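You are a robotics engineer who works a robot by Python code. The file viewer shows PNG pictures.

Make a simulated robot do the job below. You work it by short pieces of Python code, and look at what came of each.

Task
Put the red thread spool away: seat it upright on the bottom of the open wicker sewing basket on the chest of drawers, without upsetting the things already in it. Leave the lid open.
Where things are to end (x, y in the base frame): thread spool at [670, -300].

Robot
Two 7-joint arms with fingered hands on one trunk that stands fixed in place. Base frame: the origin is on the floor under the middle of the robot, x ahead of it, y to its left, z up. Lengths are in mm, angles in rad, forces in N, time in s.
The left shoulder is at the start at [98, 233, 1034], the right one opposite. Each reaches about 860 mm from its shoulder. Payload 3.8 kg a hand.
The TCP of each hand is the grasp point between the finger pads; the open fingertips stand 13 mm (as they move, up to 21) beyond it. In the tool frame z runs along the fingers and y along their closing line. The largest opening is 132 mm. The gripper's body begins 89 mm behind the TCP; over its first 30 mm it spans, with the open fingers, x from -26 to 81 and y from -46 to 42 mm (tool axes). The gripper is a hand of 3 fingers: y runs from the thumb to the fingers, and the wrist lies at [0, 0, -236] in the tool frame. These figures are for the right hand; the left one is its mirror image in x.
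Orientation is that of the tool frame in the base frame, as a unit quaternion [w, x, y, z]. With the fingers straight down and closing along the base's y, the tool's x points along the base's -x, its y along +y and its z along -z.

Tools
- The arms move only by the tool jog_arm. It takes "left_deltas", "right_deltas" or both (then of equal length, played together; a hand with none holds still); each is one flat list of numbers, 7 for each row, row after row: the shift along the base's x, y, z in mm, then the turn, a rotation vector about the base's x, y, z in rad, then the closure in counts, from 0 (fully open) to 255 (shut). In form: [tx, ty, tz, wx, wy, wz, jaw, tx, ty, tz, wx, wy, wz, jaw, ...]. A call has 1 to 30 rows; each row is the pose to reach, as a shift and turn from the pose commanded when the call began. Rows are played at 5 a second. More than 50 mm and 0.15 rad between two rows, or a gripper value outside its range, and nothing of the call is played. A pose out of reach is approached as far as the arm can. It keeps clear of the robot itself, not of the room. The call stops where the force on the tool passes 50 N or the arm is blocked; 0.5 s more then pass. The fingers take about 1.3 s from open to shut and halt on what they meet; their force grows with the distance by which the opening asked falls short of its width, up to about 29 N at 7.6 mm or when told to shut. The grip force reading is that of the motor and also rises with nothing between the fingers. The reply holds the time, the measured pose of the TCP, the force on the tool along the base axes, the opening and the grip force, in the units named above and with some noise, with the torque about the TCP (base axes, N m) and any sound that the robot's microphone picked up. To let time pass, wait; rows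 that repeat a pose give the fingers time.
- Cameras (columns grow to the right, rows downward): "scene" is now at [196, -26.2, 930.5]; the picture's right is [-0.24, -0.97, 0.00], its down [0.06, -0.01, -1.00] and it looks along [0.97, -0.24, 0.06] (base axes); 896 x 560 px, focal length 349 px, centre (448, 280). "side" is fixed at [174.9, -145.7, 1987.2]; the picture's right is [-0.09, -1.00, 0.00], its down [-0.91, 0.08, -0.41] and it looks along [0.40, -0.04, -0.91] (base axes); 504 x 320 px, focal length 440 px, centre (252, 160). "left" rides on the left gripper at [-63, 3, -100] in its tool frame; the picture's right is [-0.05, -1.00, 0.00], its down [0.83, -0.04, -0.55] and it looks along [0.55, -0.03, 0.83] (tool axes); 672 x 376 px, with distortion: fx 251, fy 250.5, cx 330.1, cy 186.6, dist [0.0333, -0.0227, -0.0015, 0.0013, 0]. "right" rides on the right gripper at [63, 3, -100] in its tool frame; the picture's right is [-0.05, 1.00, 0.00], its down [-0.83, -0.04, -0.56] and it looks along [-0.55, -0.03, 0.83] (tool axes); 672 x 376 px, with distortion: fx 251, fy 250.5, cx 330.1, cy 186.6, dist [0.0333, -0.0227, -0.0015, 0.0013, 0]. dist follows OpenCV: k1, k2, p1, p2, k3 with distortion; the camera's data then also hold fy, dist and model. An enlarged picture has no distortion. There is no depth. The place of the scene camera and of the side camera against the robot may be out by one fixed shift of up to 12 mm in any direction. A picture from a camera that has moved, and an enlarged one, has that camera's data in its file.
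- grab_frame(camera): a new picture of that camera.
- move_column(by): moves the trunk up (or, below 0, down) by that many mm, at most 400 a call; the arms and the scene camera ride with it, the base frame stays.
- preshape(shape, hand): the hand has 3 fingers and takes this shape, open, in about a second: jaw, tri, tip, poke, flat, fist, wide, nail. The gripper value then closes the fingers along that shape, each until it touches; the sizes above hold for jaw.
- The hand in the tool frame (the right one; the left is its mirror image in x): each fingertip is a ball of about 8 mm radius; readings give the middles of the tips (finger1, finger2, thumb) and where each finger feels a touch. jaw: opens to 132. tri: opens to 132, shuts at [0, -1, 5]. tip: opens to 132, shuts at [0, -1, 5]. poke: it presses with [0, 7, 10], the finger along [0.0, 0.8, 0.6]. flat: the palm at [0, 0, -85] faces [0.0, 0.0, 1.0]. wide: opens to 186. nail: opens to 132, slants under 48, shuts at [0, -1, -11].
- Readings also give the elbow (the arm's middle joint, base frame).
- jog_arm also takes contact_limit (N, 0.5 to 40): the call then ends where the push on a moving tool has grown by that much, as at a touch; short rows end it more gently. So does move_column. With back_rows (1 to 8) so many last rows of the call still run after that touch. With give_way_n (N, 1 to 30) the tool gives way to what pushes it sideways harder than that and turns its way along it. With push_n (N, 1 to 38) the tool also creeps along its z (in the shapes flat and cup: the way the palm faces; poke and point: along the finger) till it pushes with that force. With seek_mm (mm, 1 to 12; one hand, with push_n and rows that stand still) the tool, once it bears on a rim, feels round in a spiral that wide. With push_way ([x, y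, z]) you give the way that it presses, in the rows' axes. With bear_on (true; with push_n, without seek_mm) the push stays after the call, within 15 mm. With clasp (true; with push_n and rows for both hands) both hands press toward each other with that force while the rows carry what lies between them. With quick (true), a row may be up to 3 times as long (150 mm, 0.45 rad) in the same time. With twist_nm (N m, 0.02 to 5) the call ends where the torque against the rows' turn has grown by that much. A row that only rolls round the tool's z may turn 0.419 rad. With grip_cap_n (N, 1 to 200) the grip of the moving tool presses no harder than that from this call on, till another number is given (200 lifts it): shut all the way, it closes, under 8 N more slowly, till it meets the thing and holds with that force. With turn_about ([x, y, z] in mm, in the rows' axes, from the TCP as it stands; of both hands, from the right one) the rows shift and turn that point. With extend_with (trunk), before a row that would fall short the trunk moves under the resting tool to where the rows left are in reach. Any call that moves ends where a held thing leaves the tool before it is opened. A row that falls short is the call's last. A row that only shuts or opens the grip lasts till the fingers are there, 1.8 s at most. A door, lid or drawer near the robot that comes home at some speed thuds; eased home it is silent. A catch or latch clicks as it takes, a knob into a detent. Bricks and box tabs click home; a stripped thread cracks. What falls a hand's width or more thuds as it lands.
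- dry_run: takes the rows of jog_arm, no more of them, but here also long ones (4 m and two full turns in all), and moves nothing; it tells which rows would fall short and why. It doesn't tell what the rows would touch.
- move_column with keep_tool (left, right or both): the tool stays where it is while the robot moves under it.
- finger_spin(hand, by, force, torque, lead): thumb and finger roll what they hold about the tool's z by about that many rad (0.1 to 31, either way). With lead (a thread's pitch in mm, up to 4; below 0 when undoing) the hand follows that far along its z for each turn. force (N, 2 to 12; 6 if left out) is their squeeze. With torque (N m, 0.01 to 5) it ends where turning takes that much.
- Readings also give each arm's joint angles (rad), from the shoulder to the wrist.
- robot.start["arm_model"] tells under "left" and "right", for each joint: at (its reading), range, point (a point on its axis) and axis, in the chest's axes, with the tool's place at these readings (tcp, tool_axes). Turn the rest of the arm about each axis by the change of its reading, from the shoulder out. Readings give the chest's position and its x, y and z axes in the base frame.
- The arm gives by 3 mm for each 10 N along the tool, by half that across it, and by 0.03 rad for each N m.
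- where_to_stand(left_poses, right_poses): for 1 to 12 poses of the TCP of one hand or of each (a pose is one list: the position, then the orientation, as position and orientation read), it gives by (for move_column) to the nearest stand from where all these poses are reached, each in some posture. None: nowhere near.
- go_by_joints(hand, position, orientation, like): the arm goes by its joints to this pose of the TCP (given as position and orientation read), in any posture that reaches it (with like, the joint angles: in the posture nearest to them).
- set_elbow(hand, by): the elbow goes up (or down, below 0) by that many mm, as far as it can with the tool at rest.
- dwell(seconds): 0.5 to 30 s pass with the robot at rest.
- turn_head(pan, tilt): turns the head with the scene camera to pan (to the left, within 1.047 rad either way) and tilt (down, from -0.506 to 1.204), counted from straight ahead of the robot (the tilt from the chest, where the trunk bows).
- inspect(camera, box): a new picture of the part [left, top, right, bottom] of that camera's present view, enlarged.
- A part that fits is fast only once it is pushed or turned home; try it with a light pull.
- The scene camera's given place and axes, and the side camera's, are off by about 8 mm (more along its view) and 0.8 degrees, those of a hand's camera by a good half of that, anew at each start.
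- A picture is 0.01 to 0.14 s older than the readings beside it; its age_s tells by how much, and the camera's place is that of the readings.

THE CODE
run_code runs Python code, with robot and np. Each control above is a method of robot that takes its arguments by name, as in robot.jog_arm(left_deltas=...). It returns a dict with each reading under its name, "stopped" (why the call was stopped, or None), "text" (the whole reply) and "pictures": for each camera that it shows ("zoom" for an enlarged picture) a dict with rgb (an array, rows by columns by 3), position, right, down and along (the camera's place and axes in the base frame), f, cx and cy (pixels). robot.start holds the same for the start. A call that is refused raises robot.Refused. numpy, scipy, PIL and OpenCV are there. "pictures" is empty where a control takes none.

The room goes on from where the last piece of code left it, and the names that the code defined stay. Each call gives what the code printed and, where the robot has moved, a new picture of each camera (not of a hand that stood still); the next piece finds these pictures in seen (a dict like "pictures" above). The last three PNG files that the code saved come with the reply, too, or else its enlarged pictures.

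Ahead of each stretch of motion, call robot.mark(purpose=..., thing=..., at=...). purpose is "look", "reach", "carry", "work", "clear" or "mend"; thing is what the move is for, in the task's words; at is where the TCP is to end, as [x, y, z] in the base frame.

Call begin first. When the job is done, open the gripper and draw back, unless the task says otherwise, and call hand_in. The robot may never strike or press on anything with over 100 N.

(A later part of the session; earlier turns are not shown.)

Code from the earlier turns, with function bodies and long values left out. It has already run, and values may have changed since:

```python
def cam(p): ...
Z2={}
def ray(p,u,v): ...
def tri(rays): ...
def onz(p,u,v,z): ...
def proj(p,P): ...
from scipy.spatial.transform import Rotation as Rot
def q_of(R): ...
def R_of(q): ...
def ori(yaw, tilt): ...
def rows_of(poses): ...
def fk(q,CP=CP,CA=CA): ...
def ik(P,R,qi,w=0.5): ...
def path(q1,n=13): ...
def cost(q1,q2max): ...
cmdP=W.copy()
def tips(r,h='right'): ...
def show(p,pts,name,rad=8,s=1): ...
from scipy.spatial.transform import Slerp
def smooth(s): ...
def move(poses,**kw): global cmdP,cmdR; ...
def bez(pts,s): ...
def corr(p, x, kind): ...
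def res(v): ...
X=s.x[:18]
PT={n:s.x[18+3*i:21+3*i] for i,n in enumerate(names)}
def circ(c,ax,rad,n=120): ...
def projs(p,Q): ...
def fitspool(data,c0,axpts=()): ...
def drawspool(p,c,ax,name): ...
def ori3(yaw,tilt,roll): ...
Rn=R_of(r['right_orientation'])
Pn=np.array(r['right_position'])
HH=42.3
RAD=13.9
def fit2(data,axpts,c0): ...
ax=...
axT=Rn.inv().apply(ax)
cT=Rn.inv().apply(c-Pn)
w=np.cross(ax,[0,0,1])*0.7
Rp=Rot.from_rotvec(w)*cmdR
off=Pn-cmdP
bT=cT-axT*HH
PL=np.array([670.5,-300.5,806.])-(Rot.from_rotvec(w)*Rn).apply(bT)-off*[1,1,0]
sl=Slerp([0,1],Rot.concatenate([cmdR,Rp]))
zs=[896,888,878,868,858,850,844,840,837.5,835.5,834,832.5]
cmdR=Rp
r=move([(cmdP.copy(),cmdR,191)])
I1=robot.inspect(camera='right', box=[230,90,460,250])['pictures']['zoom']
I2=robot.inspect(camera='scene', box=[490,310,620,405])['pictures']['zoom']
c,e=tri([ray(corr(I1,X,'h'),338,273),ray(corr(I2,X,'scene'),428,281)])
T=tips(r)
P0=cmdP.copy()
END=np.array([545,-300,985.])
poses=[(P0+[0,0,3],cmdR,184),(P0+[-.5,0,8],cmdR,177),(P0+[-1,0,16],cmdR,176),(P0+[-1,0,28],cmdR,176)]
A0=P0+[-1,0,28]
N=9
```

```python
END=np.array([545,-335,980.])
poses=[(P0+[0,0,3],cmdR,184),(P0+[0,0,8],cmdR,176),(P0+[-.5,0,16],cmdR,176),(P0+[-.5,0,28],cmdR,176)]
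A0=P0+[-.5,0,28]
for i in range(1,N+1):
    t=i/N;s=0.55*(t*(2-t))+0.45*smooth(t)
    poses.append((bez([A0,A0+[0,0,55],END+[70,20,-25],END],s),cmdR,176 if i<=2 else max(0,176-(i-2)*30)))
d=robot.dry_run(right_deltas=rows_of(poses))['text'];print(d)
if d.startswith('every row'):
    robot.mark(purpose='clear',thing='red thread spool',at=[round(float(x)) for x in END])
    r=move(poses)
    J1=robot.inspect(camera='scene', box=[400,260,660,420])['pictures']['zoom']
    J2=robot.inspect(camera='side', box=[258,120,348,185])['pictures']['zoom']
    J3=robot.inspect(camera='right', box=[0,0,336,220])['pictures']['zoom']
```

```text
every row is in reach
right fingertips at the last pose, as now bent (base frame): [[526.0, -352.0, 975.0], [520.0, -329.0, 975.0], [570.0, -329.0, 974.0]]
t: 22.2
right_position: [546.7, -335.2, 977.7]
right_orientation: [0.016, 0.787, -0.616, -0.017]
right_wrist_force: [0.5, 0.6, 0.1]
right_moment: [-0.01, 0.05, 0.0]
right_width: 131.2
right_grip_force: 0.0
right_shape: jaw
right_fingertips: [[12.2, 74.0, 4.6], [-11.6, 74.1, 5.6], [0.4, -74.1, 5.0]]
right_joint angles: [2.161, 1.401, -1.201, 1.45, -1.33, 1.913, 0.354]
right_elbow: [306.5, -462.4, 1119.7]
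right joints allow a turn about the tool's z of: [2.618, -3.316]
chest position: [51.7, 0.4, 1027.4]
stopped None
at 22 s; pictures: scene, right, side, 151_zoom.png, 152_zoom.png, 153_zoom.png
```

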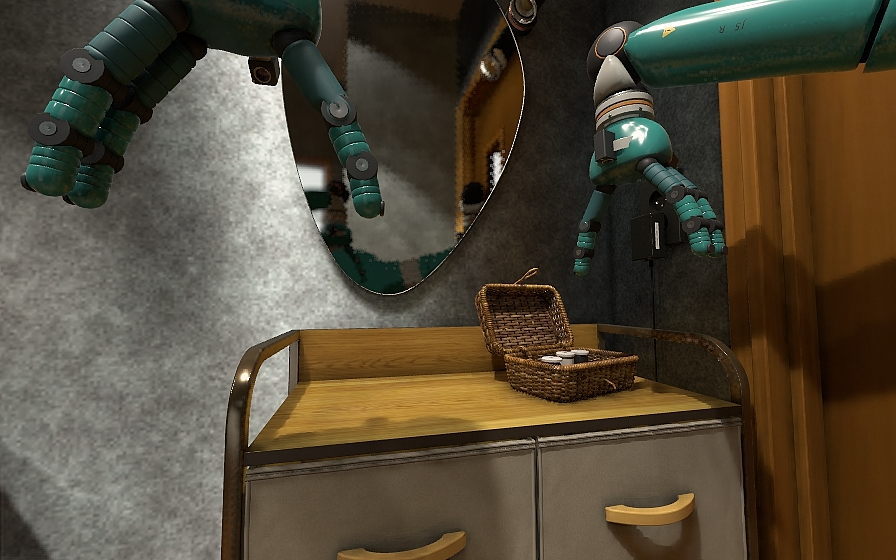

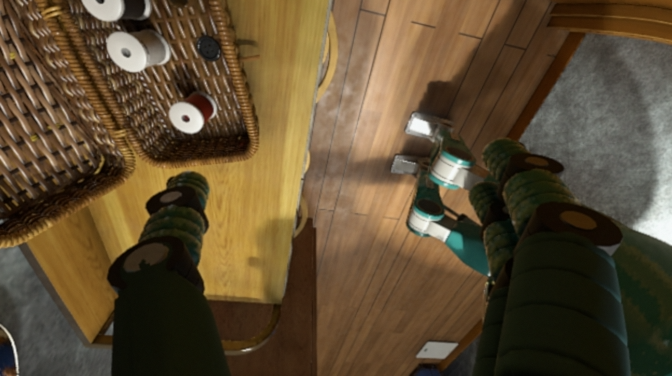

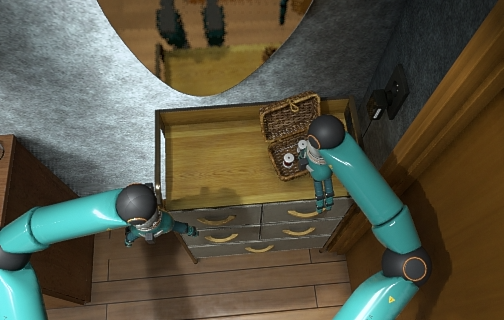

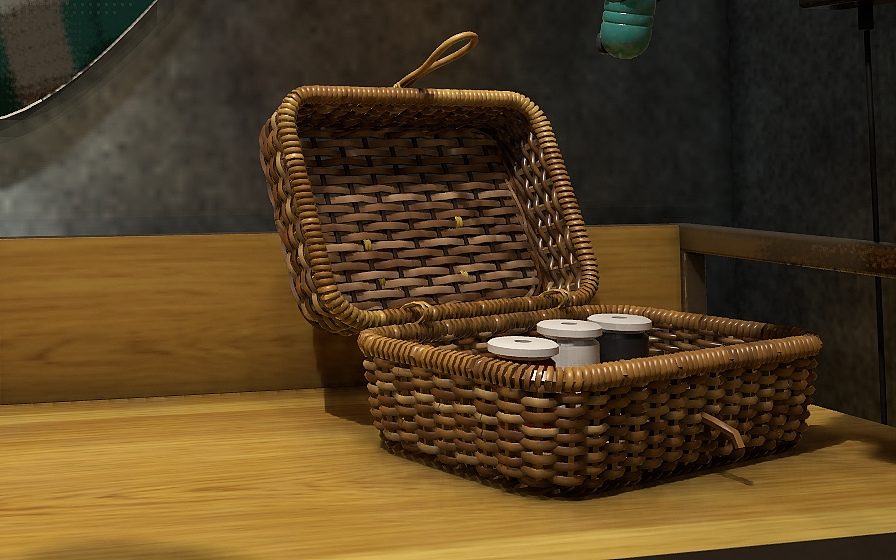

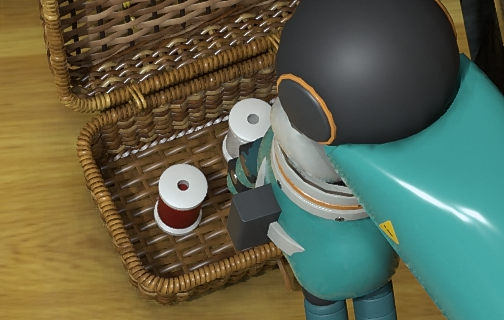

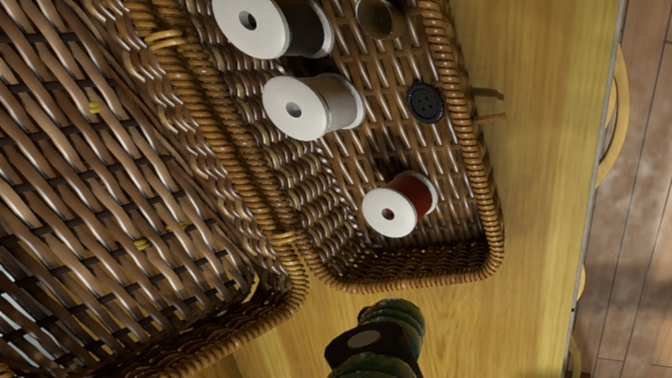

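```python
j1,j2,j3=corr(J1,X,'scene'),corr(J2,X,'side'),corr(J3,X,'h')
print('red',tri([ray(j1,523,340),ray(j2,183,186),ray(j3,387,214)]))
print('white',tri([ray(j1,569,323),ray(j2,253,119),ray(j3,293,110)]),PT['white'].round(1))
print('black',tri([ray(j1,619,317),ray(j3,247,21)]),PT['black'].round(1))
print('thimble',onz(j3,373,17,824.8),PT['thimble'].round(1))
print('button',onz(j3,425,103,807),onz(corr(Z2['side'],X,'side'),269,220,807))
```

```text
red (array([ 668.9, -301.2,  848.7]), [0.2, 0.7, 0.6])
white (array([ 707.2, -346.8,  848.5]), [0.2, 0.2, 0.3]) [ 706.9 -346.7  848.6]
black (array([ 718.4, -379.9,  848.4]), [0.3, 0.3]) [ 718.1 -379.7  848.2]
thimble [ 675.9 -391.3  824.8] [ 674.6 -391.   824.8]
button [ 659.9 -355.2  807. ] [ 660.  -354.2  807. ]
at 22 s; pictures: none, as the robot has not moved
```

Request:
hand_in()

```text
Handed in.
```

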